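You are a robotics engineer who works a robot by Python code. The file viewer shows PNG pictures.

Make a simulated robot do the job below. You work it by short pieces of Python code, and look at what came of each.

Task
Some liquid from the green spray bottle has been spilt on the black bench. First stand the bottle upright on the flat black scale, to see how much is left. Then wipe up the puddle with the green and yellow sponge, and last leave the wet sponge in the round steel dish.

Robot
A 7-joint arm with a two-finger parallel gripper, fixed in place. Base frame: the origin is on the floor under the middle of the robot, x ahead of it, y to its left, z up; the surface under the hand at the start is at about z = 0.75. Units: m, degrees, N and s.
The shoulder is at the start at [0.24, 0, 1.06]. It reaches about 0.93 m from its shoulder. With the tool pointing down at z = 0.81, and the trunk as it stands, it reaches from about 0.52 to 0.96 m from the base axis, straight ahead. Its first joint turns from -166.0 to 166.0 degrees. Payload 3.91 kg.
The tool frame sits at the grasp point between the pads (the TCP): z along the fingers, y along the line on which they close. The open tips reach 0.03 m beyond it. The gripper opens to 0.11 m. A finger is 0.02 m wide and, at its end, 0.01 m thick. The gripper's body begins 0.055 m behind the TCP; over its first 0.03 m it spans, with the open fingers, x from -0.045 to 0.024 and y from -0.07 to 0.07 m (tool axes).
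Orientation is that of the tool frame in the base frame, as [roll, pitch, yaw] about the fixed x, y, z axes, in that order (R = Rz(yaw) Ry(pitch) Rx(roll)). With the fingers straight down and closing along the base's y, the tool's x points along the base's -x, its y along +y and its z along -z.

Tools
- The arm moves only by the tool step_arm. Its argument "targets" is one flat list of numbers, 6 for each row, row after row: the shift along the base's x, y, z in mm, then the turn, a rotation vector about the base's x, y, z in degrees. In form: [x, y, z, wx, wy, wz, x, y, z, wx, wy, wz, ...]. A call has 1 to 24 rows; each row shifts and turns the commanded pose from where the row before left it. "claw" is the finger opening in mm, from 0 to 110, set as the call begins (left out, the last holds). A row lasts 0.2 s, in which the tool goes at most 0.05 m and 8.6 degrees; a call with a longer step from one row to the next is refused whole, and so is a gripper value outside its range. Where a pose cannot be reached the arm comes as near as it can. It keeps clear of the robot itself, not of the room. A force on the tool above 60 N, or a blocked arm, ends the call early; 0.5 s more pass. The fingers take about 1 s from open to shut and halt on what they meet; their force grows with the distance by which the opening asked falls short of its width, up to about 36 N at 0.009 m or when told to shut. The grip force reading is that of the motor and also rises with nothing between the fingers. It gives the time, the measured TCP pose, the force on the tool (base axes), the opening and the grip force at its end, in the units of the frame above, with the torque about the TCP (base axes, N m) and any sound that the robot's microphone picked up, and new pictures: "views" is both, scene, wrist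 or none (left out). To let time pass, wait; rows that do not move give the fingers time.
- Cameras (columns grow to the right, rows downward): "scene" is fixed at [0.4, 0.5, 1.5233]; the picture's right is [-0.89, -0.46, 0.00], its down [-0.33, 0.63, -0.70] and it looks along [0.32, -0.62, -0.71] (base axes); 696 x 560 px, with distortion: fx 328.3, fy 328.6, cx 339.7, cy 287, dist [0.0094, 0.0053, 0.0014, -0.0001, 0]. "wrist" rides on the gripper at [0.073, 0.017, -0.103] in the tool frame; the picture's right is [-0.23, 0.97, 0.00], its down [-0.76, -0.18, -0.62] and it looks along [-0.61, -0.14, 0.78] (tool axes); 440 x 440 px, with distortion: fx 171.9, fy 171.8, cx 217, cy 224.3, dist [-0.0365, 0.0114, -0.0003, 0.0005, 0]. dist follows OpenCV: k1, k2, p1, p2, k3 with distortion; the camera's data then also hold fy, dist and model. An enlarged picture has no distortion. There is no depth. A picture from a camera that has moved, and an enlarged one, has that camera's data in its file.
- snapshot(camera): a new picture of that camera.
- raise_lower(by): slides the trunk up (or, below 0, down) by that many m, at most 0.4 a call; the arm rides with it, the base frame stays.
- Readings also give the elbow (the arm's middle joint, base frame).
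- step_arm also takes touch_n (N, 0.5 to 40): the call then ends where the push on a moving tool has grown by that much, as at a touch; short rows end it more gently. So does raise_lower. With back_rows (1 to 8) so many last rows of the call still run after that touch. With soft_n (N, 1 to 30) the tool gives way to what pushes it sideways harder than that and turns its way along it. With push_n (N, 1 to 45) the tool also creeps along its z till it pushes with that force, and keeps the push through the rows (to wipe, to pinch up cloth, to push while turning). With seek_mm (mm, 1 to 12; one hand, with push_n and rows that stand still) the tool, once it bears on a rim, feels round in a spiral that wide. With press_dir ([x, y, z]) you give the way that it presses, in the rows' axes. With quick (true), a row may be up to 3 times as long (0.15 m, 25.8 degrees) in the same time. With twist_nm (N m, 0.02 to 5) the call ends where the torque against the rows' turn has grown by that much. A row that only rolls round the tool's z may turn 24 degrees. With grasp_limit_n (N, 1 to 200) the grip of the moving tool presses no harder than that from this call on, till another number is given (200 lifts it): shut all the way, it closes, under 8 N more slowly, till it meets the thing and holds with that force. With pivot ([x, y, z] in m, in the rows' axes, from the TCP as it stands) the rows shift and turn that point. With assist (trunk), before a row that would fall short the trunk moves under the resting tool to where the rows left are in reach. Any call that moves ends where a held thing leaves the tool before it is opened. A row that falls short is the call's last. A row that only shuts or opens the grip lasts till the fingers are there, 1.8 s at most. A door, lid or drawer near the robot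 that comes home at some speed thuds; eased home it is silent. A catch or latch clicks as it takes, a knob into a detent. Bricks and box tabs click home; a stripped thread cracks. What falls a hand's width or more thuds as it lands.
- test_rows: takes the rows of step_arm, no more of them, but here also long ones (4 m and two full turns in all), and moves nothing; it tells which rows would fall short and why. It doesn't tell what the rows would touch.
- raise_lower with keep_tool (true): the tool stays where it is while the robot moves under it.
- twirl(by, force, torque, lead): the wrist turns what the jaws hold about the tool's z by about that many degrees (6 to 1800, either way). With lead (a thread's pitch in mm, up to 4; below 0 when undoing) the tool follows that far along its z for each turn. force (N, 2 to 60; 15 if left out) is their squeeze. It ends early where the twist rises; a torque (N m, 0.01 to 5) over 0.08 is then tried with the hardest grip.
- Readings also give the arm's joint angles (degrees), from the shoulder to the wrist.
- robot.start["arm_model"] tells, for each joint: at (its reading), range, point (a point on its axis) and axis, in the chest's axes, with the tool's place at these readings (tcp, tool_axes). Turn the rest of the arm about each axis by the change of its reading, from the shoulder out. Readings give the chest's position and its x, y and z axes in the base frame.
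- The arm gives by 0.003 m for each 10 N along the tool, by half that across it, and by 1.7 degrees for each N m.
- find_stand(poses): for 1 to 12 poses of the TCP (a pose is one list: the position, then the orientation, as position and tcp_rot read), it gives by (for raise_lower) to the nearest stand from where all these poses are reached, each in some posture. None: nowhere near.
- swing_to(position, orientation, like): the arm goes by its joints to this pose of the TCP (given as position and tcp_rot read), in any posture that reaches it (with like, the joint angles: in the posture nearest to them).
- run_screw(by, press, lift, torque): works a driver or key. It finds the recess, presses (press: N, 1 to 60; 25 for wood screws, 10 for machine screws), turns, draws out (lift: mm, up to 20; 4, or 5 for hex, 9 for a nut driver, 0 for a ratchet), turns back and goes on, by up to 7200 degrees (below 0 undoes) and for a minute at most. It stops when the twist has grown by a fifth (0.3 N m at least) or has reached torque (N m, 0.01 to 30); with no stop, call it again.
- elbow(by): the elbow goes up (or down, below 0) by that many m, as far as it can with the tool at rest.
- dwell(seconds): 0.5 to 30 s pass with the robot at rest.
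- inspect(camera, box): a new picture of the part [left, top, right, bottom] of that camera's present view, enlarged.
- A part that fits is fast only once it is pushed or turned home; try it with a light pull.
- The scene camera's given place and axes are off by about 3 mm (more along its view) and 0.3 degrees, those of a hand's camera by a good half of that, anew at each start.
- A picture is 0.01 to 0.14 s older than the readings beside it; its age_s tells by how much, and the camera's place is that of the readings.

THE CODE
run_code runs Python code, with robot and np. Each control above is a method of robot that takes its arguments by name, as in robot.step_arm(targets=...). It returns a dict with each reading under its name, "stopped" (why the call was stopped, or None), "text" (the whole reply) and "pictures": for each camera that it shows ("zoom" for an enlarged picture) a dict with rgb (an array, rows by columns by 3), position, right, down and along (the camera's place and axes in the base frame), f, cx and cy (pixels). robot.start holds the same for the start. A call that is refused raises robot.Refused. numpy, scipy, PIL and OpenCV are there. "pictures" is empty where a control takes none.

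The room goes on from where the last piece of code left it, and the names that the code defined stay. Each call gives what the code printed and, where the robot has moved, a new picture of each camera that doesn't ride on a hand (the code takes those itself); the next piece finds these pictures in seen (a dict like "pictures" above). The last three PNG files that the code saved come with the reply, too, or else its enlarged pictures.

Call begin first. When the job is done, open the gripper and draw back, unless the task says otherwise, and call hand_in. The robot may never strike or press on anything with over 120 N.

Request:
begin()

```text
The code runs in /workdir/runs/start0.
time_s: 0.0
position: [0.3645, -0.418, 1.0742]
tcp_rot: [179.9, 0.0, -179.9]
wrist_force: [0.9, 0.1, 0.3]
moment: [0.0, 0.01, -0.01]
opening: 0.11
gripper_force: 0.0
joint angles: [16.3, 108.5, 70.0, 106.2, 66.2, 102.8, 51.4]
elbow: [0.557, -0.1255, 1.1866]
trunk travel left (down, up): [-0.575, 0.107]
chest position: [0.1414, 0.0, 1.0602]
chest axes: [[1.0, 0.0004, 0.0], [-0.0004, 1.0, 0.0], [0.0, 0.0, 1.0]]
at 0 s; pictures: scene
```

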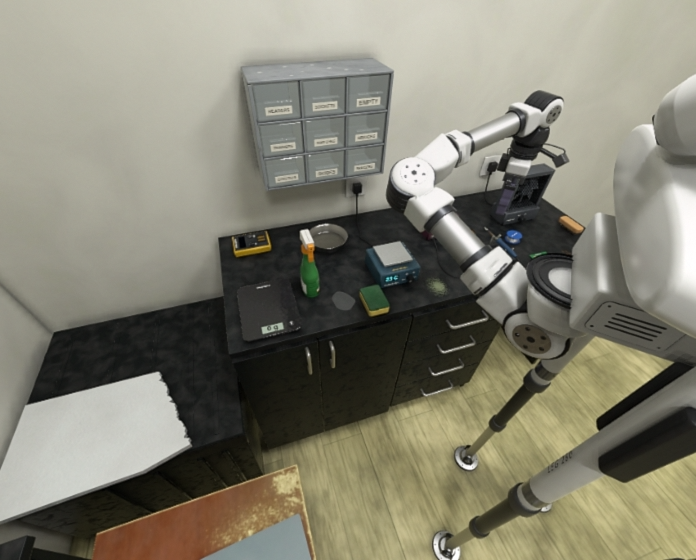

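```python
print(robot.start.keys())
print(robot.start['arm_model'])
from PIL import Image
r=robot.inspect(camera='scene',box=[215,195,455,375])
print(r['text'])
z=r['pictures']['zoom']
print({k:v for k,v in z.items() if k!='rgb'}, z['rgb'].shape)
Image.fromarray(z['rgb']).save('a.png')
r=robot.snapshot(camera='wrist')
w=r['pictures']['wrist']
print({k:v for k,v in w.items() if k!='rgb'})
Image.fromarray(w['rgb']).resize((880,880)).save('b.png')
s=robot.start['pictures']['scene']
print({k:v for k,v in s.items() if k!='rgb'})
```

```text
dict_keys(['stopped', 'text', 'time_s', 'position', 'tcp_rot', 'wrist_force', 'moment', 'opening', 'gripper_force', 'joint angles', 'elbow', 'trunk travel left (down, up)', 'chest position', 'chest axes', 'pictures', 'arm_model'])
{'at': [16.25, 108.45, 70.03, 106.21, 66.17, 102.84, 51.42], 'range': [[-164.0, 164.0], [-66.0, 124.0], [-147.0, 147.0], [2.0, 147.0], [-164.0, 164.0], [-115.0, 115.0], [-172.0, 172.0]], 'point': [[0.1, 0.0, 0.1], [0.1, 0.0, 0.0], [0.1984, -0.0287, 0.0342], [0.4149, -0.1264, 0.1254], [0.3723, -0.2319, 0.1649], [0.2238, -0.4187, 0.2195], [0.2238, -0.4188, 0.1495]], 'axis': [[0.0, 0.0, -1.0], [-0.2799, -0.96, 0.0], [0.9107, -0.2655, 0.3165], [0.19, -0.4111, -0.8916], [-0.6065, -0.7633, 0.2227], [0.783, -0.622, 0.0005], [0.0, -0.0008, -1.0]], 'slides': [False, False, False, False, False, False, False], 'tcp': [0.2238, -0.4189, 0.0145], 'tool_axes': [[-1.0, -0.002, 0.0], [-0.002, 1.0, -0.0008], [0.0, -0.0008, -1.0]]}
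2.90 times; it has an f, cx and cy of its own
{'position': array([0.4   , 0.5   , 1.5233]), 'right': array([-0.8873, -0.4612,  0.    ]), 'down': array([-0.3285,  0.6319, -0.702 ]), 'along': array([ 0.3238, -0.6229, -0.7122]), 'f': 953.4, 'cx': 361.5, 'cy': 287.0, 'age_s': 0.073} (562, 696, 3)
{'position': array([ 0.291 , -0.4012,  1.1777]), 'right': array([2.239e-01, 9.746e-01, 2.000e-04]), 'down': array([ 0.7622, -0.1752,  0.6232]), 'along': array([ 0.6075, -0.1393, -0.782 ]), 'f': 171.9, 'cx': 217.0, 'cy': 224.3, 'fy': 171.8, 'dist': array([-0.0365,  0.0114, -0.0003,  0.0005,  0.    ]), 'model': 'radial', 'age_s': 0.034}
{'position': array([0.4   , 0.5   , 1.5233]), 'right': array([-0.8873, -0.4612,  0.    ]), 'down': array([-0.3285,  0.6319, -0.702 ]), 'along': array([ 0.3238, -0.6229, -0.7122]), 'f': 328.3, 'cx': 339.7, 'cy': 287.0, 'fy': 328.6, 'dist': array([ 0.0094,  0.0053,  0.0014, -0.0001,  0.    ]), 'model': 'radial', 'age_s': 0.073}
at 0 s; pictures: a.png, b.png
```

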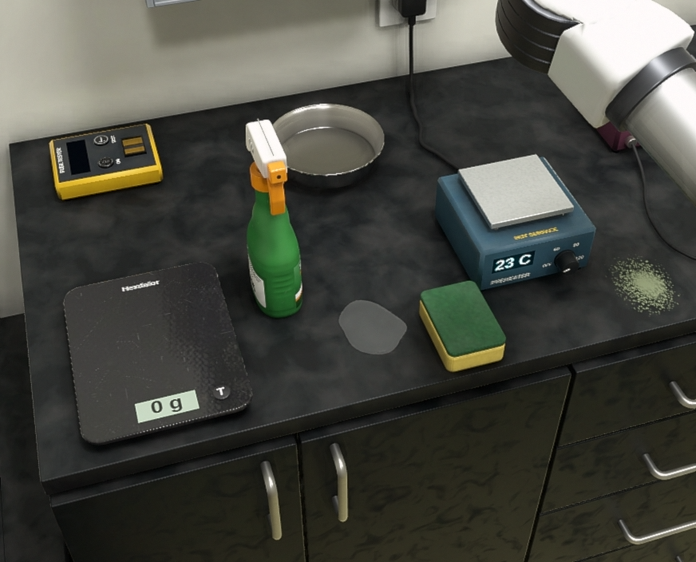

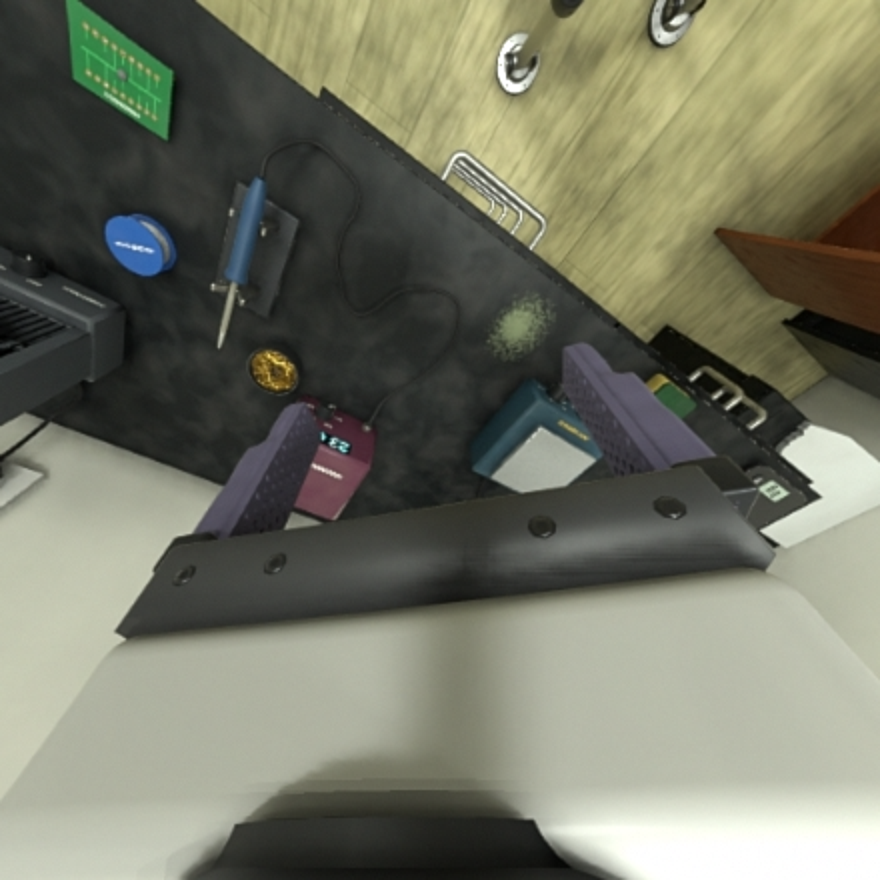

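```python
import cv2
from scipy.spatial.transform import Rotation as Rot
np.set_printoptions(precision=4,suppress=True)
def ray(c,u,v):
    fy=c.get('fy',c['f'])
    if 'dist' in c:
        K=np.array([[c['f'],0,c['cx']],[0,fy,c['cy']],[0,0,1.]])
        x,y=cv2.undistortPoints(np.array([[[u,v]]],float),K,np.array(c['dist'],float))[0,0]
    else:
        x,y=(u-c['cx'])/c['f'],(v-c['cy'])/fy
    d=np.array(c['right'])*x+np.array(c['down'])*y+np.array(c['along'])
    return d/np.linalg.norm(d)
def onz(c,u,v,z=0.75):
    d=ray(c,u,v);p=np.array(c['position']);return p+d*(z-p[2])/d[2]
def proj(c,P):
    q=np.array(P)-c['position'];X=np.array([q@c['right'],q@c['down'],q@c['along']])
    fy=c.get('fy',c['f'])
    K=np.array([[c['f'],0,c['cx']],[0,fy,c['cy']],[0,0,1.]])
    return cv2.projectPoints(X[None],np.zeros(3),np.zeros(3),K,np.array(c.get('dist',np.zeros(5)),float))[0][0,0]
def tri(obs):
    A=np.zeros((3,3));b=np.zeros(3)
    for c,u,v in obs:
        d=ray(c,u,v);M=np.eye(3)-np.outer(d,d);A+=M;b+=M@c['position']
    P=np.linalg.solve(A,b)
    return P,[np.linalg.norm(np.cross(P-c['position'],ray(c,u,v))) for c,u,v in obs]
z0=z
for n,(u,v,h) in dict(bottle=(281,300,.75),puddle=(373,327,.75),sp1=(419,291,.78),sp2=(472,280,.78),sp3=(507,342,.78),sp4=(448,357,.78),dish=(328,139,.78),sc1=(63,292,.77),sc2=(213,260,.77),sc3=(253,403,.77),sc4=(82,443,.77),b1=(10,144,.75),b2=(42,482,.75),b3=(690,329,.75),b4=(500,56,.75),hp1=(482,290,.80),hp2=(437,183,.8)).items():
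    print(n,onz(z0,u,v,h))
for nm,box in [('a',[280,220,350,305]),('b',[325,270,400,325]),('c',[230,275,310,345])]:
    r=robot.inspect(camera='scene',box=box);globals()['z'+nm]=r['pictures']['zoom'];Image.fromarray(r['pictures']['zoom']['rgb']).save(nm+'.png')
```

```text
bottle [ 0.8224 -0.1164  0.75  ]
puddle [ 0.7121 -0.1276  0.75  ]
sp1 [ 0.6795 -0.1736  0.78  ]
sp2 [ 0.6348 -0.2159  0.78  ]
sp3 [ 0.5673 -0.1486  0.78  ]
sp4 [ 0.6133 -0.1018  0.78  ]
dish [ 0.9002 -0.3684  0.78  ]
sc1 [ 1.0312 -0.      0.77  ]
sc2 [ 0.9128 -0.1191  0.77  ]
sc3 [0.7634 0.0339 0.77  ]
sc4 [0.8829 0.15   0.77  ]
b1 [ 1.2922 -0.1978  0.75  ]
b2 [0.9006 0.1936 0.75  ]
b3 [ 0.4038 -0.2846  0.75  ]
b4 [ 0.7916 -0.7025  0.75  ]
hp1 [ 0.6132 -0.1877  0.8   ]
hp2 [ 0.7293 -0.3288  0.8   ]
at 0 s; pictures: a.png, b.png, c.png
```

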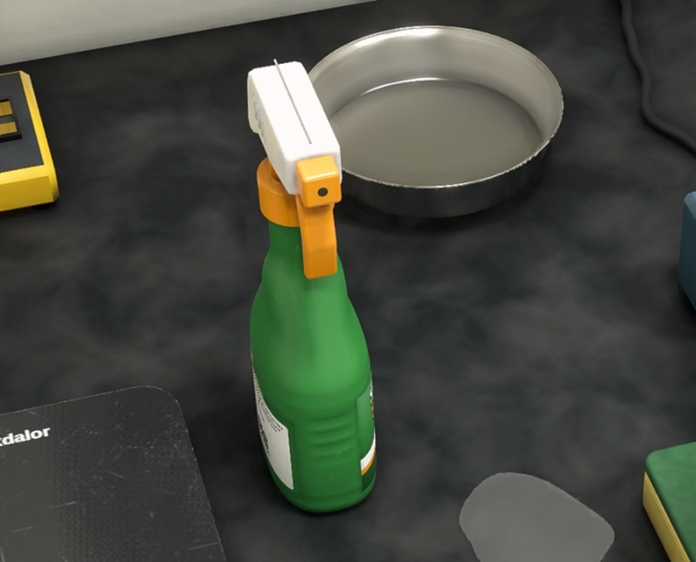

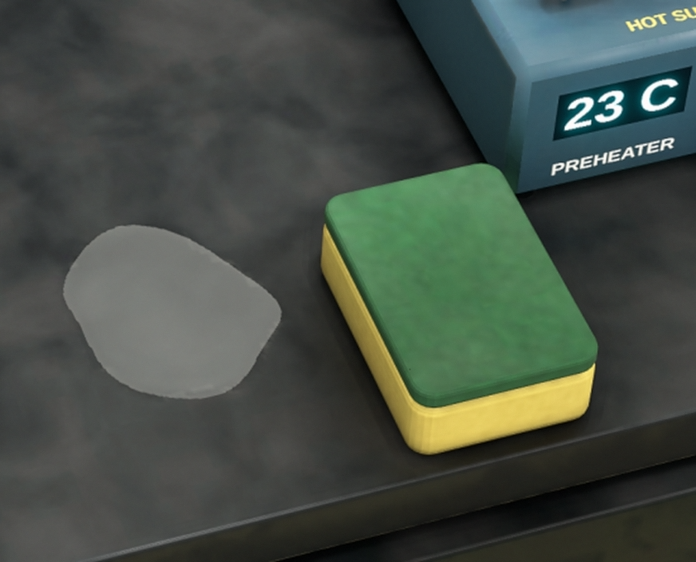

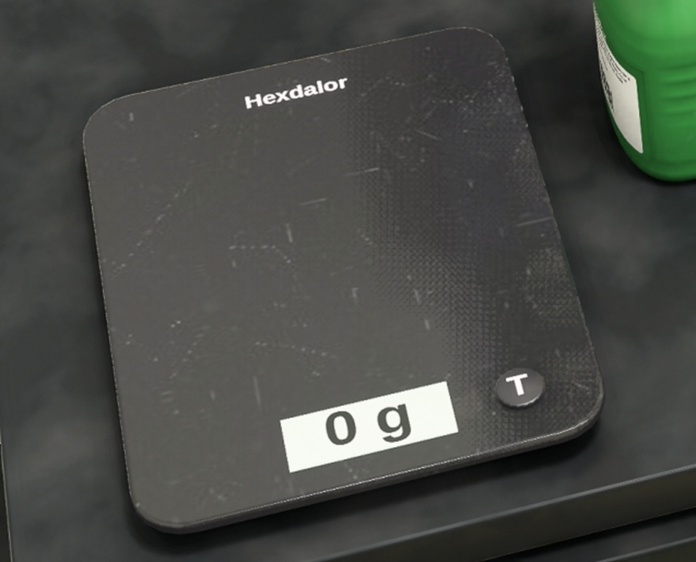

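```python
S=robot.start['pictures']['scene']
b2=np.array([0.9006,0.1936,0.75]);A=np.array([0.4968,0.4782,0]);A/=np.linalg.norm(A);N=np.array([A[1],-A[0],0])
def bf(P): P=np.array(P);return np.array([(P-b2)@A,(P-b2)@N,P[2]])
def onplane(c,u,v,n,p0):
    d=ray(c,u,v);p=np.array(c['position']);return p+d*((p0-p)@n)/(d@n)
print(bf([1.2922,-0.1978,.75]),bf([0.7916,-0.7025,.75]))
t=onplane(S,241,67,N,b2+N*0.56);print('back top L',t,bf(t))
t2=onplane(S,373,59,N,b2+N*0.56);print('back top R',t2,bf(t2))
f=onz(S,248,85,t[2]);print(f,bf(f))
f2=onz(S,393,71,t2[2]);print(f2,bf(f2))
for uv in [(268,189),(383,172)]:
    g=onplane(S,*uv,N,f);print(g,bf(g))
print('dish',bf([0.9002,-0.3684,.78]),'bottle',bf([0.8224,-0.1164,.75]))
for uv in [(295,105),(275,62),(310,145),(322,190),(285,200),(320,275)]:
    g=onplane(za,*uv,A,np.array([0.8224,-0.1164,.75]));print(uv,g,bf(g))
def Rof(r): return Rot.from_euler('xyz',r['tcp_rot'],degrees=True)
cur=robot.start
def rows_to(p,R,frm=None,step=0.04,ang=7.0):
    frm=frm or cur
    d=np.array(p)-np.array(frm['position']);w=(R*Rof(frm).inv()).as_rotvec(degrees=True)
    n=int(max(1,np.ceil(np.linalg.norm(d)/step),np.ceil(np.linalg.norm(w)/ang)))
    return [list(d*1000/n)+list(w/n)]*n
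def flat(rows): return [float(x) for r in rows for x in r]
def Rdown(yaw): return Rot.from_euler('xyz',[180,0,yaw],degrees=True)
print(robot.test_rows(targets=flat(rows_to([0.66,-0.08,1.10],Rdown(134))))['text'])
```

```text
[0.0107 0.5536 0.75  ] [-0.7   0.57  0.75]
back top L [ 1.1513 -0.3424  1.2966] [-0.1911  0.56    1.2966]
back top R [ 0.8658 -0.6172  1.2946] [-0.5874  0.56    1.2946]
[ 1.021  -0.2094  1.2966] [-0.1927  0.3738  1.2966]
[ 0.7591 -0.5093  1.2946] [-0.5894  0.4083  1.2946]
[ 1.0174 -0.2129  1.0189] [-0.1978  0.3738  1.0189]
[ 0.7463 -0.4738  1.0213] [-0.574   0.3738  1.0213]
dish [-0.39    0.4046  0.78  ] bottle [-0.2713  0.1691  0.75  ]
(295, 105) [ 0.824  -0.1181  0.9713] [-0.2713  0.1715  0.9713]
(275, 62) [ 0.8538 -0.149   0.9639] [-0.2713  0.2144  0.9639]
(310, 145) [ 0.8042 -0.0974  0.9714] [-0.2713  0.1428  0.9714]
(322, 190) [ 0.7905 -0.0832  0.963 ] [-0.2713  0.1231  0.963 ]
(285, 200) [ 0.8598 -0.1553  0.88  ] [-0.2713  0.2231  0.88  ]
(320, 275) [ 0.8054 -0.0988  0.8991] [-0.2713  0.1446  0.8991]
every row is in reach
at 0 s; pictures: scene
```

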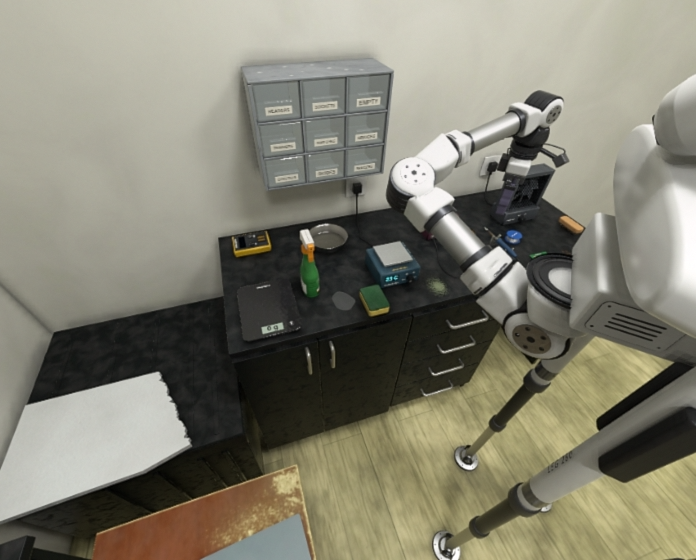

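```python
def show(r):
    print({k:r.get(k) for k in ['time_s','position','tcp_rot','wrist_force','moment','opening','gripper_force','joint angles','elbow','stopped']})
    print('  bench tcp',bf(r['position']),'elbow',bf(r['elbow']))
def step(rows,**kw):
    global cur
    r=robot.step_arm(targets=flat(rows),**kw);cur=r;return r
def go(p,R,step_=0.03,ang=6.0,v=True,**kw):
    rows=rows_to(p,R,step=step_,ang=ang)
    while rows:
        r=step(rows[:24],**kw);rows=rows[24:]
        if r['stopped']: print('STOP',r['text']);break
    if v: show(r)
    return r
def wsave(name='a.png',k=2):
    w=robot.snapshot(camera='wrist')['pictures']['wrist']
    Image.fromarray(w['rgb']).resize((440*k,440*k),Image.BICUBIC).save(name);return w
def zsave(cam,box,name):
    z=robot.inspect(camera=cam,box=[int(b) for b in box])['pictures']['zoom'];Image.fromarray(z['rgb']).save(name);return z
def B(a,n,z): return b2+A*a+N*n+np.array([0,0,z-0.75])
r=go([0.52,-0.25,1.09],Rdown(160))
w0=wsave('a.png')
r=go([0.66,-0.08,1.10],Rdown(134))
print(r['text'])
w1=wsave('b.png')
```

```text
{'time_s': 2.1, 'position': [0.5195, -0.2512, 1.0911], 'tcp_rot': [-180.0, 0.1, 159.8], 'wrist_force': [0.2, 0.9, -0.8], 'moment': [0.0, -0.01, 0.01], 'opening': 0.11, 'gripper_force': 0.1, 'joint angles': [-21.4, 108.9, 63.3, 115.7, 60.7, 103.9, 97.6], 'elbow': [0.5635, 0.093, 1.1925], 'stopped': None}
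  bench tcp [-0.583   0.0562  1.0911] elbow [-0.3126 -0.1613  1.1925]
{'time_s': 4.2, 'position': [0.6636, -0.0771, 1.0991], 'tcp_rot': [-179.8, 0.1, 134.5], 'wrist_force': [1.3, 0.5, 0.0], 'moment': [0.02, -0.02, -0.03], 'opening': 0.11, 'gripper_force': 0.1, 'joint angles': [-46.2, 107.7, 65.9, 105.1, 65.5, 107.1, 159.0], 'elbow': [0.4996, 0.2234, 1.1838], 'stopped': None}
  bench tcp [-0.3585  0.0307  1.0991] elbow [-0.2682 -0.2996  1.1838]
time_s: 4.2
position: [0.6636, -0.0771, 1.0991]
tcp_rot: [-179.8, 0.1, 134.5]
wrist_force: [1.3, 0.5, 0.0]
moment: [0.02, -0.02, -0.03]
opening: 0.11
gripper_force: 0.1
joint angles: [-46.2, 107.7, 65.9, 105.1, 65.5, 107.1, 159.0]
elbow: [0.4996, 0.2234, 1.1838]
joints allow a turn about the tool's z of: [10.0, -340.0]
trunk travel left (down, up): [-0.575, 0.107]
chest position: [0.1398, -0.002, 1.0614]
chest axes: [[1.0, 0.0, -0.0001], [0.0, 1.0, 0.0001], [0.0001, -0.0001, 1.0]]
at 4 s; pictures: scene, a.png, b.png
```

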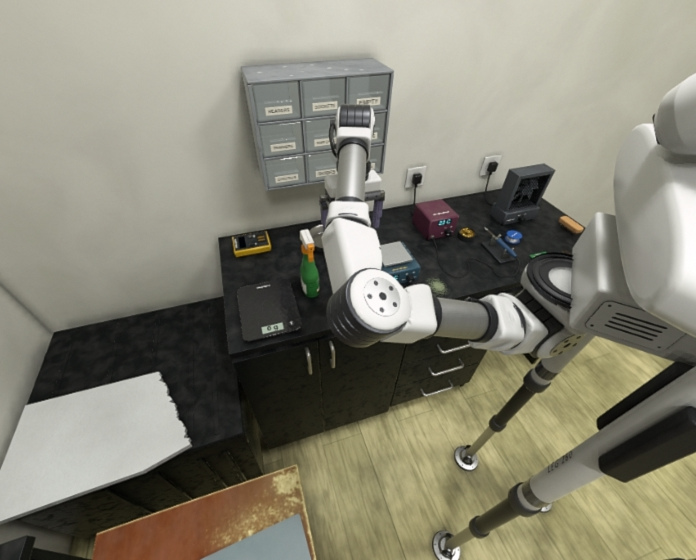

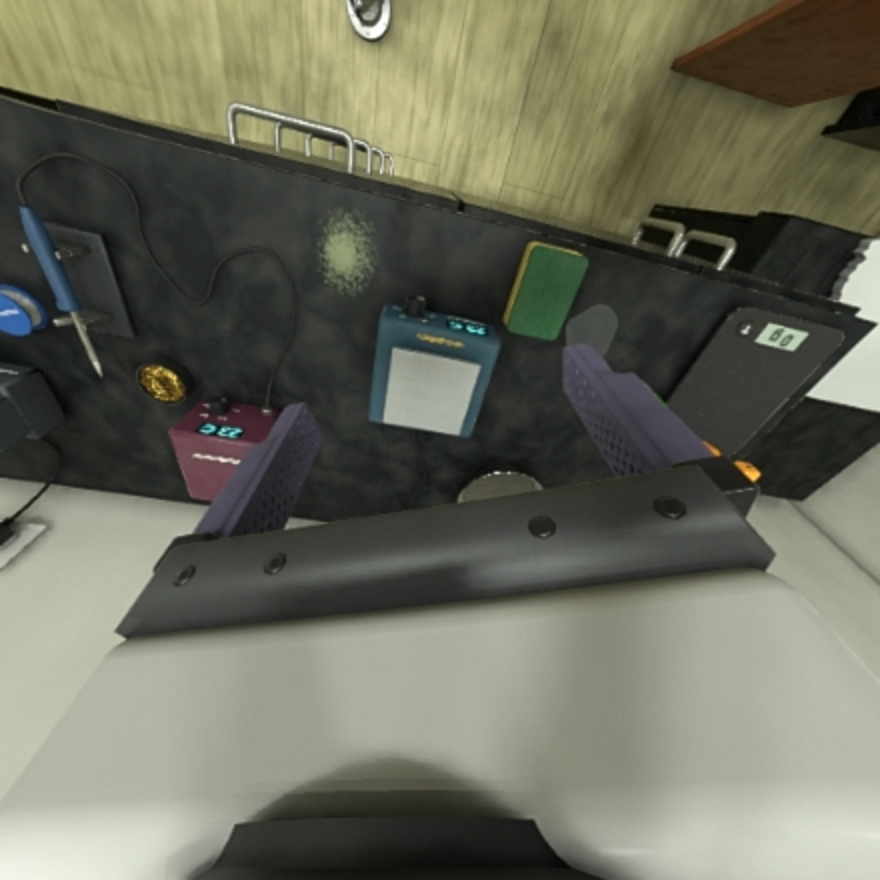

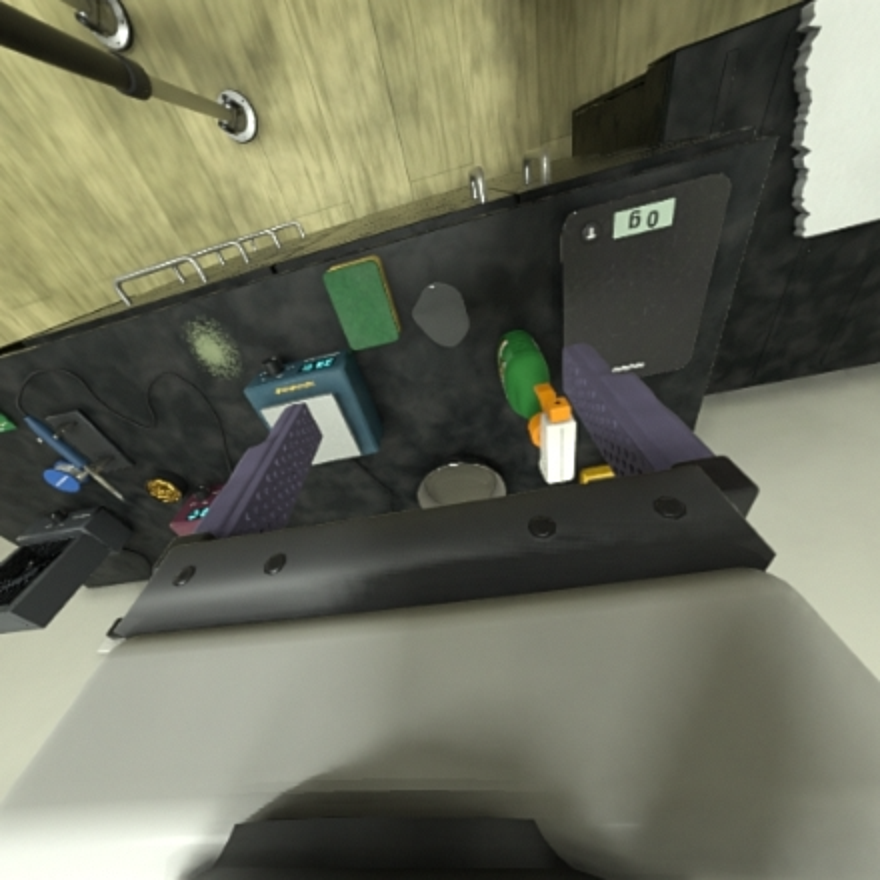

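```python
wb1=zsave('wrist',[225,155,315,250],'a.png')
ws1=zsave('wrist',[150,105,250,200],'b.png')
sb1=zsave('scene',[285,222,335,272],'c.png')
print(wb1['rgb'].shape,ws1['rgb'].shape,sb1['rgb'].shape)
```

```text
(440, 440, 3) (440, 440, 3) (562, 696, 3)
at 4 s; pictures: a.png, b.png, c.png
```

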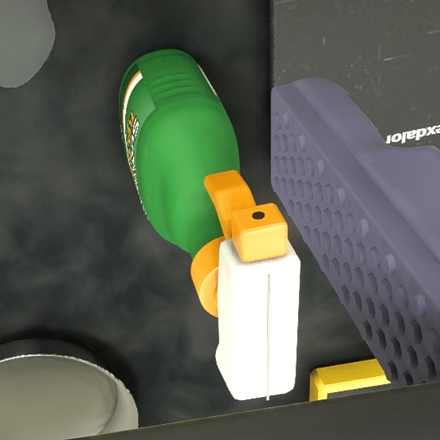

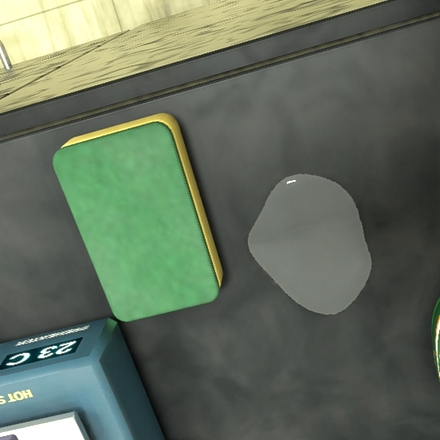

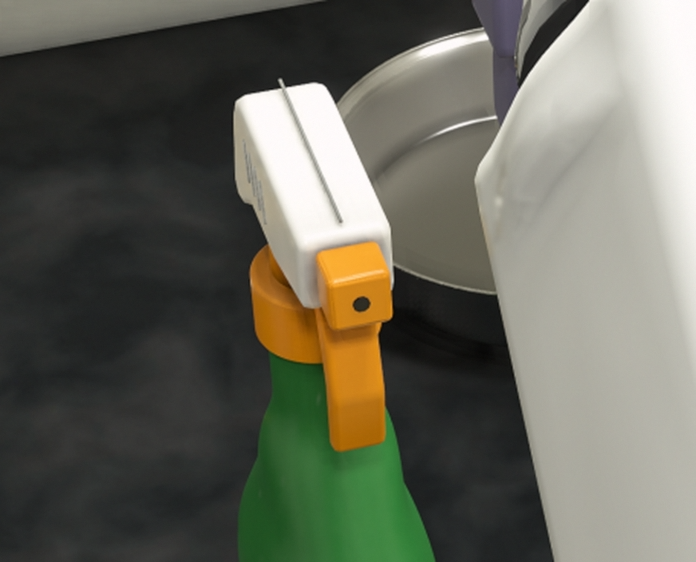

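```python
def T(n,obs):
    P,e=tri(obs);print(n,P,bf(P),np.round(e,4));return P
nz=T('nozzle',[(wb1,259,215),(sb1,361.5,303)])
s1=T('seam front',[(wb1,269,275),(sb1,341,221)])
s2=T('seam back',[(wb1,268,400),(sb1,281,80)])
T('trigger tip',[(wb1,221,173),(sb1,359,447)])
T('T button',[(w1,591/2,232/2),(zc,518,384)])
T('T button',[(w1,591/2,232/2),(w0,745/2,328/2)])
T('puddle tip',[(ws1,248,241),(zb,281,314)])
T('sponge c',[(ws1,55,152),(zb,596,360)])
T('sponge c',[(ws1,168,124),(zb,418,402)])
T('sponge c',[(ws1,216,298),(zb,328,200)])
T('sponge c',[(ws1,117,319),(zb,495,166)])
for uv,uv2 in [((612,212),(457,432)),((675,198),(290,472)),((672,226),(281,421)),((613,239),(446,381))]:
    T('disp',[(w1,uv[0]/2,uv[1]/2),(zc,*uv2)])
```

```text
nozzle [ 0.7901 -0.0855  0.9593] [-0.2731  0.1244  0.9593] [0.0019 0.0019]
seam front [ 0.8037 -0.0991  0.9701] [-0.2728  0.1436  0.9701] [0.0016 0.0016]
seam back [ 0.8528 -0.1484  0.965 ] [-0.2717  0.2133  0.965 ] [0.0007 0.0007]
trigger tip [ 0.8006 -0.0956  0.9011] [-0.2726  0.1391  0.9011] [0.0022 0.0022]
T button [0.796  0.0369 0.7714] [-0.184   0.0403  0.7714] [0.0031 0.0031]
T button [0.7941 0.0367 0.7677] [-0.1855  0.0392  0.7677] [0.0001 0.0001]
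puddle tip [ 0.6759 -0.1456  0.7495] [-0.3971  0.0885  0.7495] [0.0035 0.0035]
sponge c [ 0.5658 -0.148   0.7827] [-0.4781  0.0139  0.7827] [0.0034 0.0034]
sponge c [ 0.61   -0.1072  0.7796] [-0.418   0.0151  0.7796] [0.0036 0.0036]
sponge c [ 0.6724 -0.1735  0.7819] [-0.4189  0.1062  0.7819] [0.0038 0.0038]
sponge c [ 0.6282 -0.2134  0.7843] [-0.4785  0.1043  0.7843] [0.0037 0.0037]
disp [0.8042 0.0627 0.7671] [-0.1603  0.0275  0.7671] [0.0044 0.0044]
disp [0.8479 0.1052 0.7683] [-0.0993  0.0271  0.7683] [0.0023 0.0023]
disp [0.8663 0.0879 0.7675] [-0.098   0.0524  0.7675] [0.0012 0.0012]
disp [0.8228 0.0455 0.7674] [-0.1588  0.0527  0.7674] [0.0025 0.0025]
at 4 s; pictures: none, as the robot has not moved
```

```python
print(robot.test_rows(targets=flat(rows_to(B(-0.272,0.185,1.04),Rdown(134))))['text'])
r=go(B(-0.40,0.17,1.04),Rdown(134))
w2=wsave('a.png')
```

```text
would fall short: row 5 (row 5: joint 6, 7 at its end (1 is at the shoulder); short by 0.029 m and 0.0 degrees; another posture of the arm reaches the last pose; with assist the robot looks for a place from which the rows are in reach)
{'time_s': 5.9, 'position': [0.7259, -0.2072, 1.0401], 'tcp_rot': [179.8, -0.2, 133.9], 'wrist_force': [-0.4, 0.9, 0.3], 'moment': [0.01, 0.02, 0.0], 'opening': 0.11, 'gripper_force': 0.1, 'joint angles': [-23.9, 105.9, 78.6, 89.6, 73.9, 101.4, 157.0], 'elbow': [0.5661, 0.1076, 1.1655], 'stopped': None}
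  bench tcp [-0.4038  0.1676  1.0401] elbow [-0.3006 -0.17    1.1655]
at 6 s; pictures: scene, a.png
```

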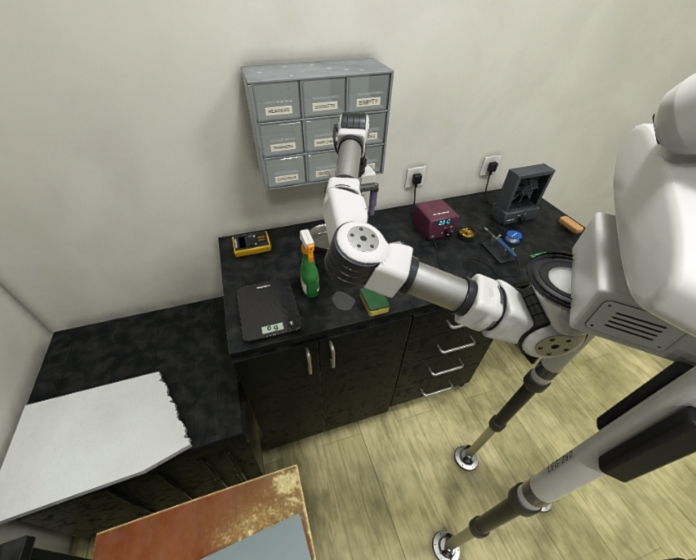

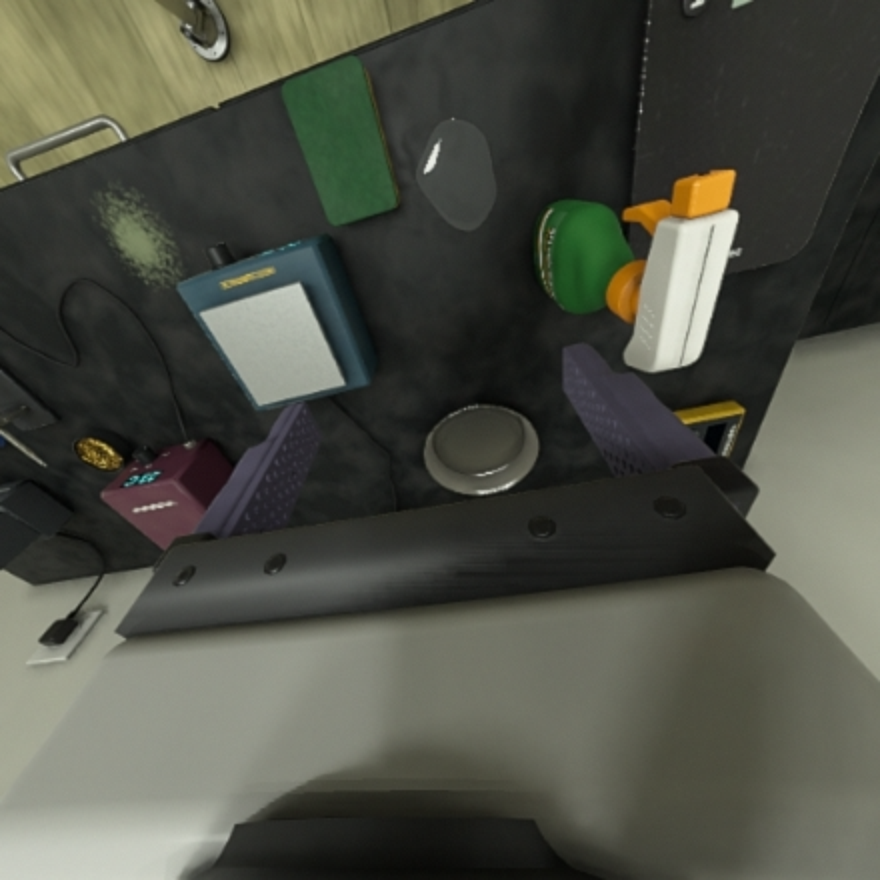

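```python
wb2=zsave('wrist',[260,78,376,194],'a.png')
wd2=zsave('wrist',[200,185,280,265],'b.png')
ws2=zsave('wrist',[135,15,260,140],'c.png')
for f in 'abc':
    im=Image.open(f+'.png');im.resize((880,880),Image.BICUBIC).save(f+'.png')
```

```text
at 6 s; pictures: a.png, b.png, c.png
```

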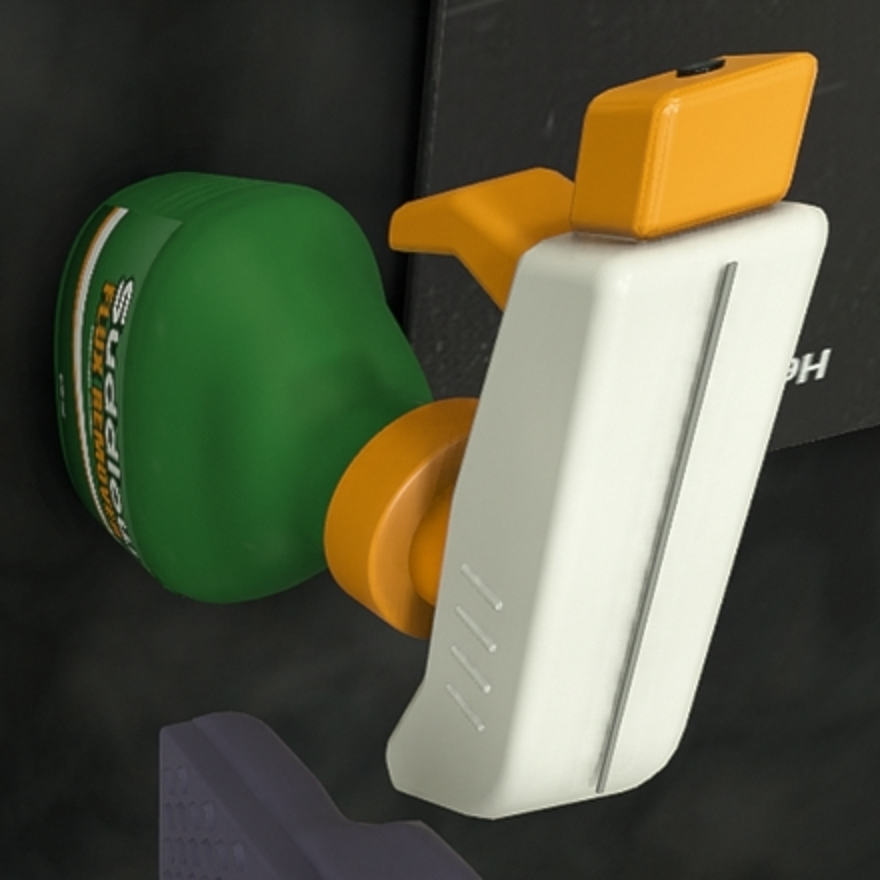

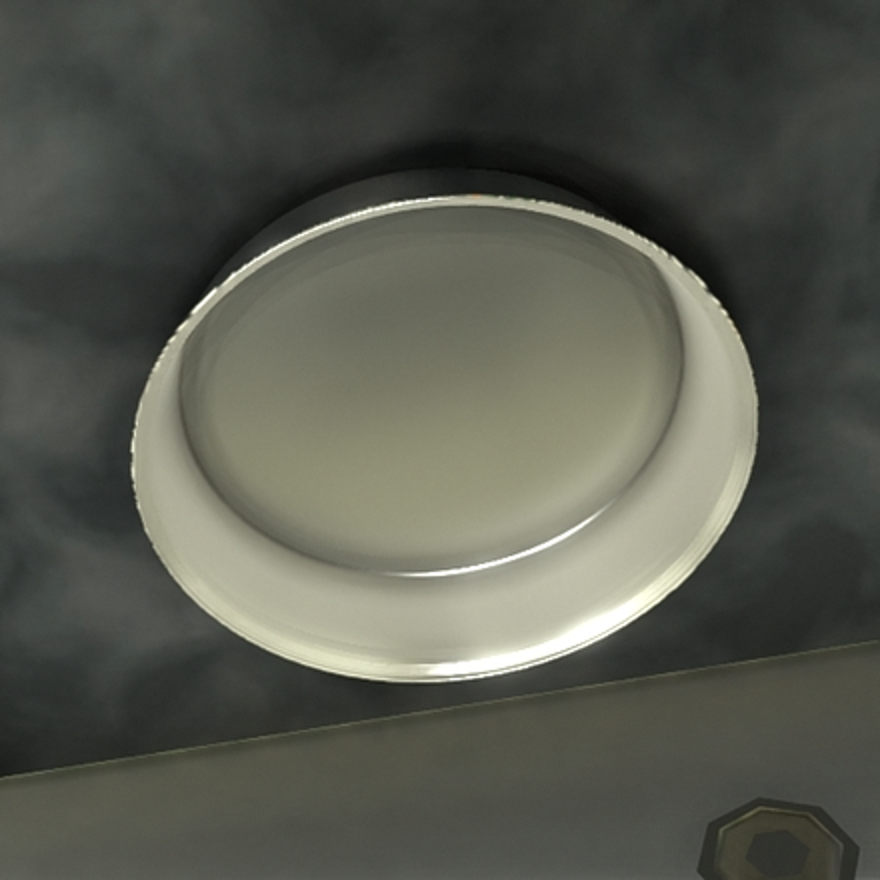

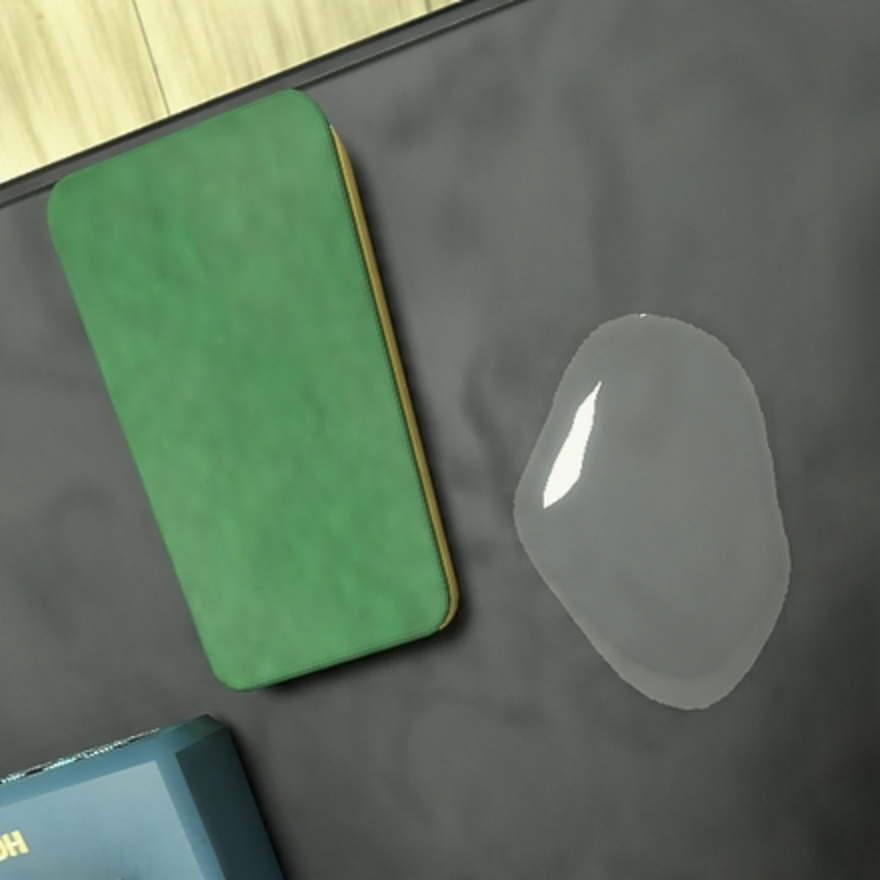

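```python
nz=T('nozzle',[(wb1,259,215),(sb1,361.5,303),(wb2,350,33)])
s1=T('seam front',[(wb1,269,275),(sb1,341,221),(wb2,366,131)])
s2=T('seam back',[(wb1,268,400),(sb1,281,80),(wb2,300,396)])
T('seam front',[(wb1,269,275),(wb2,366,131)]);T('seam back',[(wb1,268,400),(wb2,300,396)])
pa=B(-0.272,0,0.75)
for uv in [(190,175),(225,600),(300,190),(440,400),(420,635)]:
    print(uv,bf(onplane(wb2,uv[0]/2,uv[1]/2,A,pa)))
print('head side')
for uv in [(522,255),(455,490),(425,680),(388,750),(395,790),(495,815),(600,265)]:
    print(uv,bf(onplane(wb2,uv[0]/2,uv[1]/2,A,B(-0.284,0,0.75))))
def circ(P):
    P=np.array(P);M=np.c_[2*P[:,0],2*P[:,1],np.ones(len(P))];s=np.linalg.lstsq(M,(P[:,:2]**2).sum(1),rcond=None)[0];R=np.sqrt(s[2]+s[0]**2+s[1]**2)
    return s[:2],R,np.std(np.linalg.norm(P[:,:2]-s[:2],axis=1))
for h in [.77,.78,.79]:
    print(h,circ([bf(onz(wd2,u/2,v/2,h)) for u,v in [(132,465),(230,275),(470,196),(680,262),(758,410),(650,607),(430,682),(220,622)]]),circ([bf(onz(za,u,v,h)) for u,v in [(312,72),(360,38),(440,27),(520,48),(563,105),(530,158),(430,187),(345,172)]]))
print('floor',circ([bf(onz(wd2,u/2,v/2,.753)) for u,v in [(180,385),(240,520),(420,574),(600,512),(684,350)]]))
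print('sponge',[bf(onz(ws2,u/2,v/2,.781)) for u,v in [(40,190),(318,75),(455,622),(222,698)]])
pud=np.array([bf(onz(ws2,u/2,v/2,.75)) for u,v in [(640,314),(720,345),(762,410),(790,570),(760,650),(700,710),(620,675),(515,520),(550,410),(590,335)]]);print(pud)
print('scale',[bf(onz(zc,u,v,.768)) for u,v in [(78,102),(497,20),(612,425),(140,535)]])
for yaw in (134,-46):
  for P in [B(-0.272,0.185,1.04),B(-0.272,0.185,0.96),B(-0.13,0.14,0.98),B(-0.13,0.14,1.06)]:
    print(yaw,robot.test_rows(targets=flat(rows_to(P,Rdown(yaw),step=0.1,ang=10)))['text'])
```

```text
nozzle [ 0.7865 -0.0828  0.9628] [-0.2738  0.12    0.9628] [0.0017 0.003  0.0021]
seam front [ 0.7994 -0.0954  0.9745] [-0.2734  0.138   0.9745] [0.0019 0.0027 0.0019]
seam back [ 0.8477 -0.1435  0.9699] [-0.2719  0.2062  0.9699] [0.0018 0.0017 0.0015]
seam front [ 0.7954 -0.0958  0.978 ] [-0.2764  0.1356  0.978 ] [0.0002 0.0002]
seam back [ 0.8423 -0.1425  0.9746] [-0.2751  0.2018  0.9746] [0.0003 0.0003]
(190, 175) [-0.272   0.1355  0.7736]
(225, 600) [-0.272   0.2257  0.8072]
(300, 190) [-0.272   0.1356  0.8414]
(440, 400) [-0.272   0.1621  0.9069]
(420, 635) [-0.272   0.2007  0.9103]
head side
(522, 255) [-0.284   0.1354  0.9484]
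(455, 490) [-0.284   0.1662  0.9396]
(425, 680) [-0.284   0.1962  0.9384]
(388, 750) [-0.284   0.2127  0.9287]
(395, 790) [-0.284   0.2186  0.933 ]
(495, 815) [-0.284  0.208  0.965]
(600, 265) [-0.284  0.135  0.966]
0.77 (array([-0.3912,  0.4095]), np.float64(0.08003719051179925), np.float64(0.00017924172764766542)) (array([-0.3903,  0.4206]), np.float64(0.07667264884752119), np.float64(0.0006678037792622562))
0.78 (array([-0.3911,  0.4011]), np.float64(0.07790172651735157), np.float64(0.00017445939766773212)) (array([-0.3871,  0.4074]), np.float64(0.07565482528655841), np.float64(0.0006589387350666026))
0.79 (array([-0.3909,  0.3928]), np.float64(0.0757662625229093), np.float64(0.00016967706768776877)) (array([-0.3839,  0.3943]), np.float64(0.07463700172559207), np.float64(0.0006500736908709093))
floor (array([-0.391 ,  0.3985]), np.float64(0.06553465300516868), np.float64(0.0003803420777566526))
sponge [array([-0.4854,  0.0132,  0.781 ]), array([-0.4214,  0.0113,  0.781 ]), array([-0.4203,  0.1056,  0.781 ]), array([-0.4849,  0.1075,  0.781 ])]
[[-0.3615  0.0579  0.75  ]
 [-0.3433  0.0677  0.75  ]
 [-0.3347  0.082   0.75  ]
 [-0.3314  0.1159  0.75  ]
 [-0.3417  0.1318  0.75  ]
 [-0.3603  0.1421  0.75  ]
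 [-0.3811  0.1287  0.75  ]
 [-0.4013  0.0889  0.75  ]
 [-0.3871  0.0699  0.75  ]
 [-0.3742  0.0588  0.75  ]]
scale [array([-0.0389,  0.2372,  0.768 ]), array([-0.2085,  0.2367,  0.768 ]), array([-0.2106,  0.0177,  0.768 ]), array([-0.0445,  0.0172,  0.768 ])]
134 would fall short: row 2 (row 2: joint 7 at its end (1 is at the shoulder); short by 0.029 m and 0.0 degrees; another posture of the arm reaches the last pose; with assist the robot looks for a place from which the rows are in reach)
134 would fall short: row 2 (row 2: joint 7 at its end (1 is at the shoulder); short by 0.024 m and 0.0 degrees; another posture of the arm reaches the last pose; with assist the robot looks for a place from which the rows are in reach)
134 would fall short: row 2, 3 (row 2: joint 7 at its end (1 is at the shoulder); short by 0.066 m and 0.0 degrees; another posture of the arm reaches the last pose; with assist the robot looks for a place from which the rows are in reach)
134 would fall short: row 2, 3 (row 2: joint 6, 7 at its end (1 is at the shoulder); short by 0.069 m and 0.0 degrees; another posture of the arm reaches the last pose; with assist the robot looks for a place from which the rows are in reach)
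-46 would fall short: row 2, 3, 4, 5, 6, 7, 8, 9, 10, 11, 12, 13, 14, 15, 16, 17, 18 (row 2: joint 6, 7 at its end (1 is at the shoulder); short by 0.003 m and 4.0 degrees; another posture of the arm reaches the last pose; with assist the robot looks for a place from which the rows are in reach)
-46 would fall short: row 2, 3, 4, 5, 6, 7, 8, 9, 10, 11, 12, 13, 14, 15, 16, 17, 18 (row 2: joint 6, 7 at its end (1 is at the shoulder); short by 0.003 m and 4.0 degrees; another posture of the arm reaches the last pose; with assist the robot looks for a place from which the rows are in reach)
-46 would fall short: row 2, 3, 4, 5, 6, 7, 8, 9, 10, 11, 12, 13, 14, 15, 16, 17, 18 (row 2: joint 6, 7 at its end (1 is at the shoulder); short by 0.008 m and 6.0 degrees; another posture of the arm reaches the last pose; with assist the robot looks for a place from which the rows are in reach)
-46 would fall short: row 2, 3, 4, 5, 6, 7, 8, 9, 10, 11, 12, 13, 14, 15, 16, 17, 18 (row 2: joint 6, 7 at its end (1 is at the shoulder); short by 0.009 m and 6.0 degrees; another posture of the arm reaches the last pose; with assist the robot looks for a place from which the rows are in reach)
at 6 s; pictures: scene
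```

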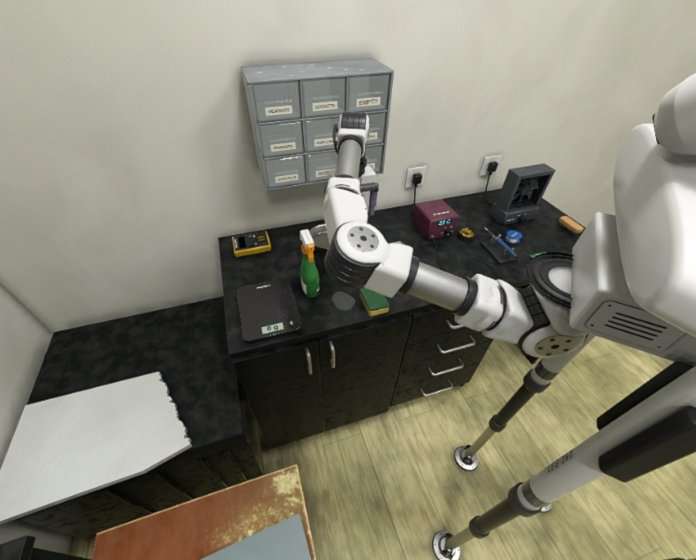

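```python
from scipy.optimize import least_squares
AM=robot.start['arm_model']
q0=np.array(AM['at']);PT=np.array(AM['point']);AX=np.array(AM['axis']);AX/=np.linalg.norm(AX,axis=1)[:,None];RG=np.array(AM['range'])
def fk(q,chest=None):
    chest=np.array(cur['chest position'] if chest is None else chest)
    R=np.eye(3);t=np.zeros(3);pts=[]
    for i in range(7):
        pts.append(R@PT[i]+t+chest)
        Ri=Rot.from_rotvec(AX[i]*np.radians(q[i]-q0[i])).as_matrix()
        t=R@(PT[i]-Ri@PT[i])+t;R=R@Ri
    return R@np.array(AM['tcp'])+t+chest,Rot.from_matrix(R@np.array(AM['tool_axes']).T),np.array(pts)
p,R,pts=fk(cur['joint angles']);print(p,R.as_euler('xyz',degrees=True),cur['position'],cur['tcp_rot'])
def ik(P,Rt,qs,j3=None,chest=None):
    def f(q):
        p,R,_=fk(q,chest);e=list((p-P)*100)+list((R*Rt.inv()).as_rotvec()*20)
        if j3 is not None:e.append((q[2]-j3)*0.05)
        return np.r_[e,(q-qs)*0.001]
    s=least_squares(f,np.array(qs,float));return s.x
def Rtilt(yaw,t): return Rot.from_rotvec(A*np.radians(t))*Rdown(yaw)
print(Rtilt(134,30).apply([0,0,1])@N)
qc=np.array(cur['joint angles'])
for nm,P in dict(bh=B(-0.274,0.18,1.04),b=B(-0.274,0.18,0.96),s=B(-0.125,0.14,0.98),sh=B(-0.125,0.14,1.06)).items():
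    for j3 in (80,50,20,0):
        print(nm,np.round(ik(P,Rdown(134),qc,j3)))
```

```text
[ 0.7265 -0.2085  1.0406] [179.8469  -0.2877 134.1294] [0.7259, -0.2072, 1.0401] [179.8, -0.2, 133.9]
-0.49999999999999994
bh [-25. 104.  80.  71.  80. 104. 178.]
bh [-16.  85.  50.  71. 112. 125. 180.]
bh [ -0.  74.  20.  71. 150. 139. 196.]
bh [ 12.  72.   0.  71. 180. 142. 214.]
b [-26.  95.  80.  76.  88. 101. 175.]
b [-17.  74.  50.  76. 119. 122. 181.]
b [ -0.  64.  20.  76. 154. 135. 198.]
b [ 12.  62.   0.  76. 180. 138. 214.]
s [-26.  97.  80.  51.  91. 102. 200.]
s [-20.  84.  50.  51. 122. 116. 205.]
s [ -9.  76.  20.  51. 156. 124. 216.]
s [ -1.  75.   0.  51. 180. 126. 227.]
sh [-22. 104.  80.  42.  88. 107. 205.]
sh [-17.  94.  50.  42. 120. 118. 208.]
sh [ -8.  87.  20.  42. 155. 126. 218.]
sh [ -1.  86.   0.  42. 180. 128. 227.]
at 6 s; pictures: none, as the robot has not moved
```

```python
r=go(B(-0.38,0.10,1.06),Rdown(224),ang=8)
r=go(B(-0.36,0.12,1.06),Rdown(314),ang=8)
print(robot.test_rows(targets=flat(rows_to(B(-0.274,0.18,1.04),Rdown(314))))['text'])
r=go(B(-0.274,0.18,1.04),Rdown(314))
r=step([[0]*6]*2);show(r)
w3=wsave('a.png')
```

```text
{'time_s': 8.7, 'position': [0.6953, -0.1434, 1.0607], 'tcp_rot': [179.9, 0.2, -135.8], 'wrist_force': [-0.5, 1.3, 0.2], 'moment': [-0.02, 0.0, -0.02], 'opening': 0.11, 'gripper_force': 0.1, 'joint angles': [-36.9, 114.1, 79.0, 99.2, 64.5, 96.2, 69.9], 'elbow': [0.5221, 0.169, 1.2127], 'stopped': None}
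  bench tcp [-0.3816  0.1004  1.0607] elbow [-0.2898 -0.2448  1.2127]
{'time_s': 11.5, 'position': [0.7262, -0.1425, 1.059], 'tcp_rot': [180.0, 0.1, -46.4], 'wrist_force': [0.1, -1.2, -1.3], 'moment': [0.01, 0.0, 0.02], 'opening': 0.11, 'gripper_force': 0.3, 'joint angles': [-34.3, 113.1, 81.1, 93.2, 66.2, 97.0, -15.9], 'elbow': [0.5312, 0.1591, 1.2074], 'stopped': None}
  bench tcp [-0.3587  0.1212  1.059 ] elbow [-0.2901 -0.2313  1.2074]
every row is in reach
{'time_s': 12.8, 'position': [0.8272, -0.1273, 1.0446], 'tcp_rot': [-179.9, -0.3, -45.9], 'wrist_force': [0.1, -0.2, -1.2], 'moment': [-0.02, -0.01, 0.02], 'opening': 0.11, 'gripper_force': 0.1, 'joint angles': [-25.1, 109.7, 87.5, 70.7, 72.2, 98.3, -1.5], 'elbow': [0.5597, 0.1121, 1.1844], 'stopped': None}
  bench tcp [-0.2754  0.1803  1.0446] elbow [-0.3021 -0.1777  1.1844]
{'time_s': 13.3, 'position': [0.8274, -0.1272, 1.0446], 'tcp_rot': [-179.8, -0.4, -45.9], 'wrist_force': [-0.3, -0.2, -0.5], 'moment': [-0.01, 0.03, -0.01], 'opening': 0.11, 'gripper_force': 0.1, 'joint angles': [-25.2, 109.7, 87.5, 70.9, 72.3, 98.2, -1.5], 'elbow': [0.5597, 0.1121, 1.1844], 'stopped': None}
  bench tcp [-0.2752  0.1804  1.0446] elbow [-0.3021 -0.1777  1.1844]
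at 13 s; pictures: scene, a.png
```

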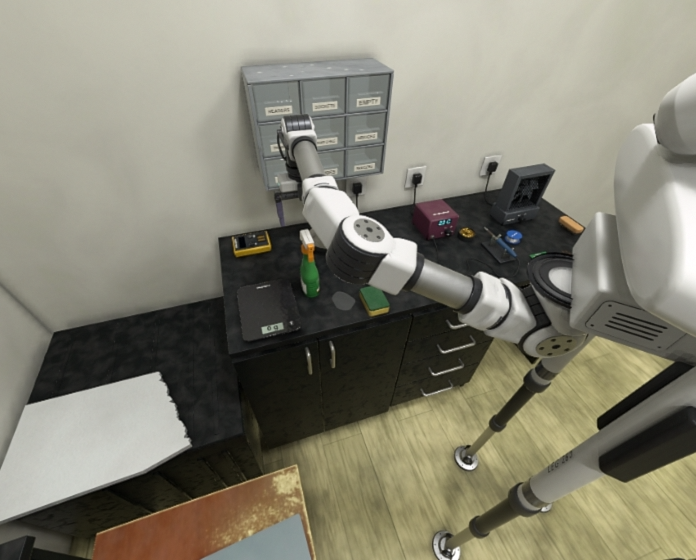

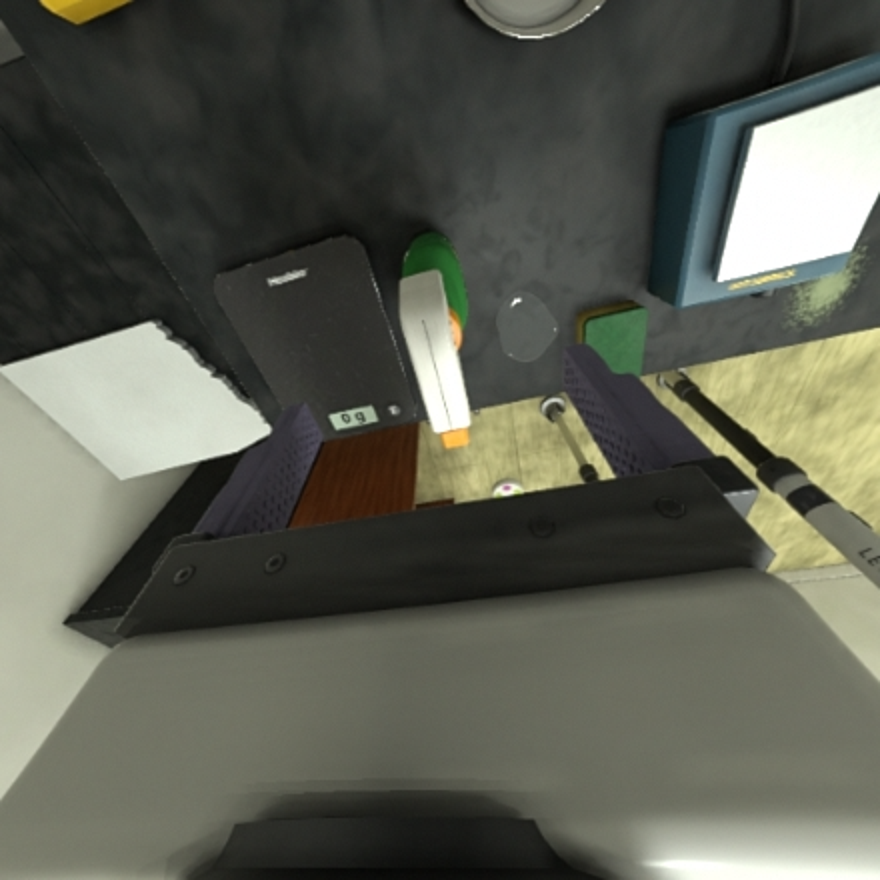

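```python
wb3=zsave('wrist',[160,110,280,230],'a.png')
Image.open('a.png').resize((880,880),Image.BICUBIC).save('a.png')
```

```text
at 13 s; pictures: a.png
```

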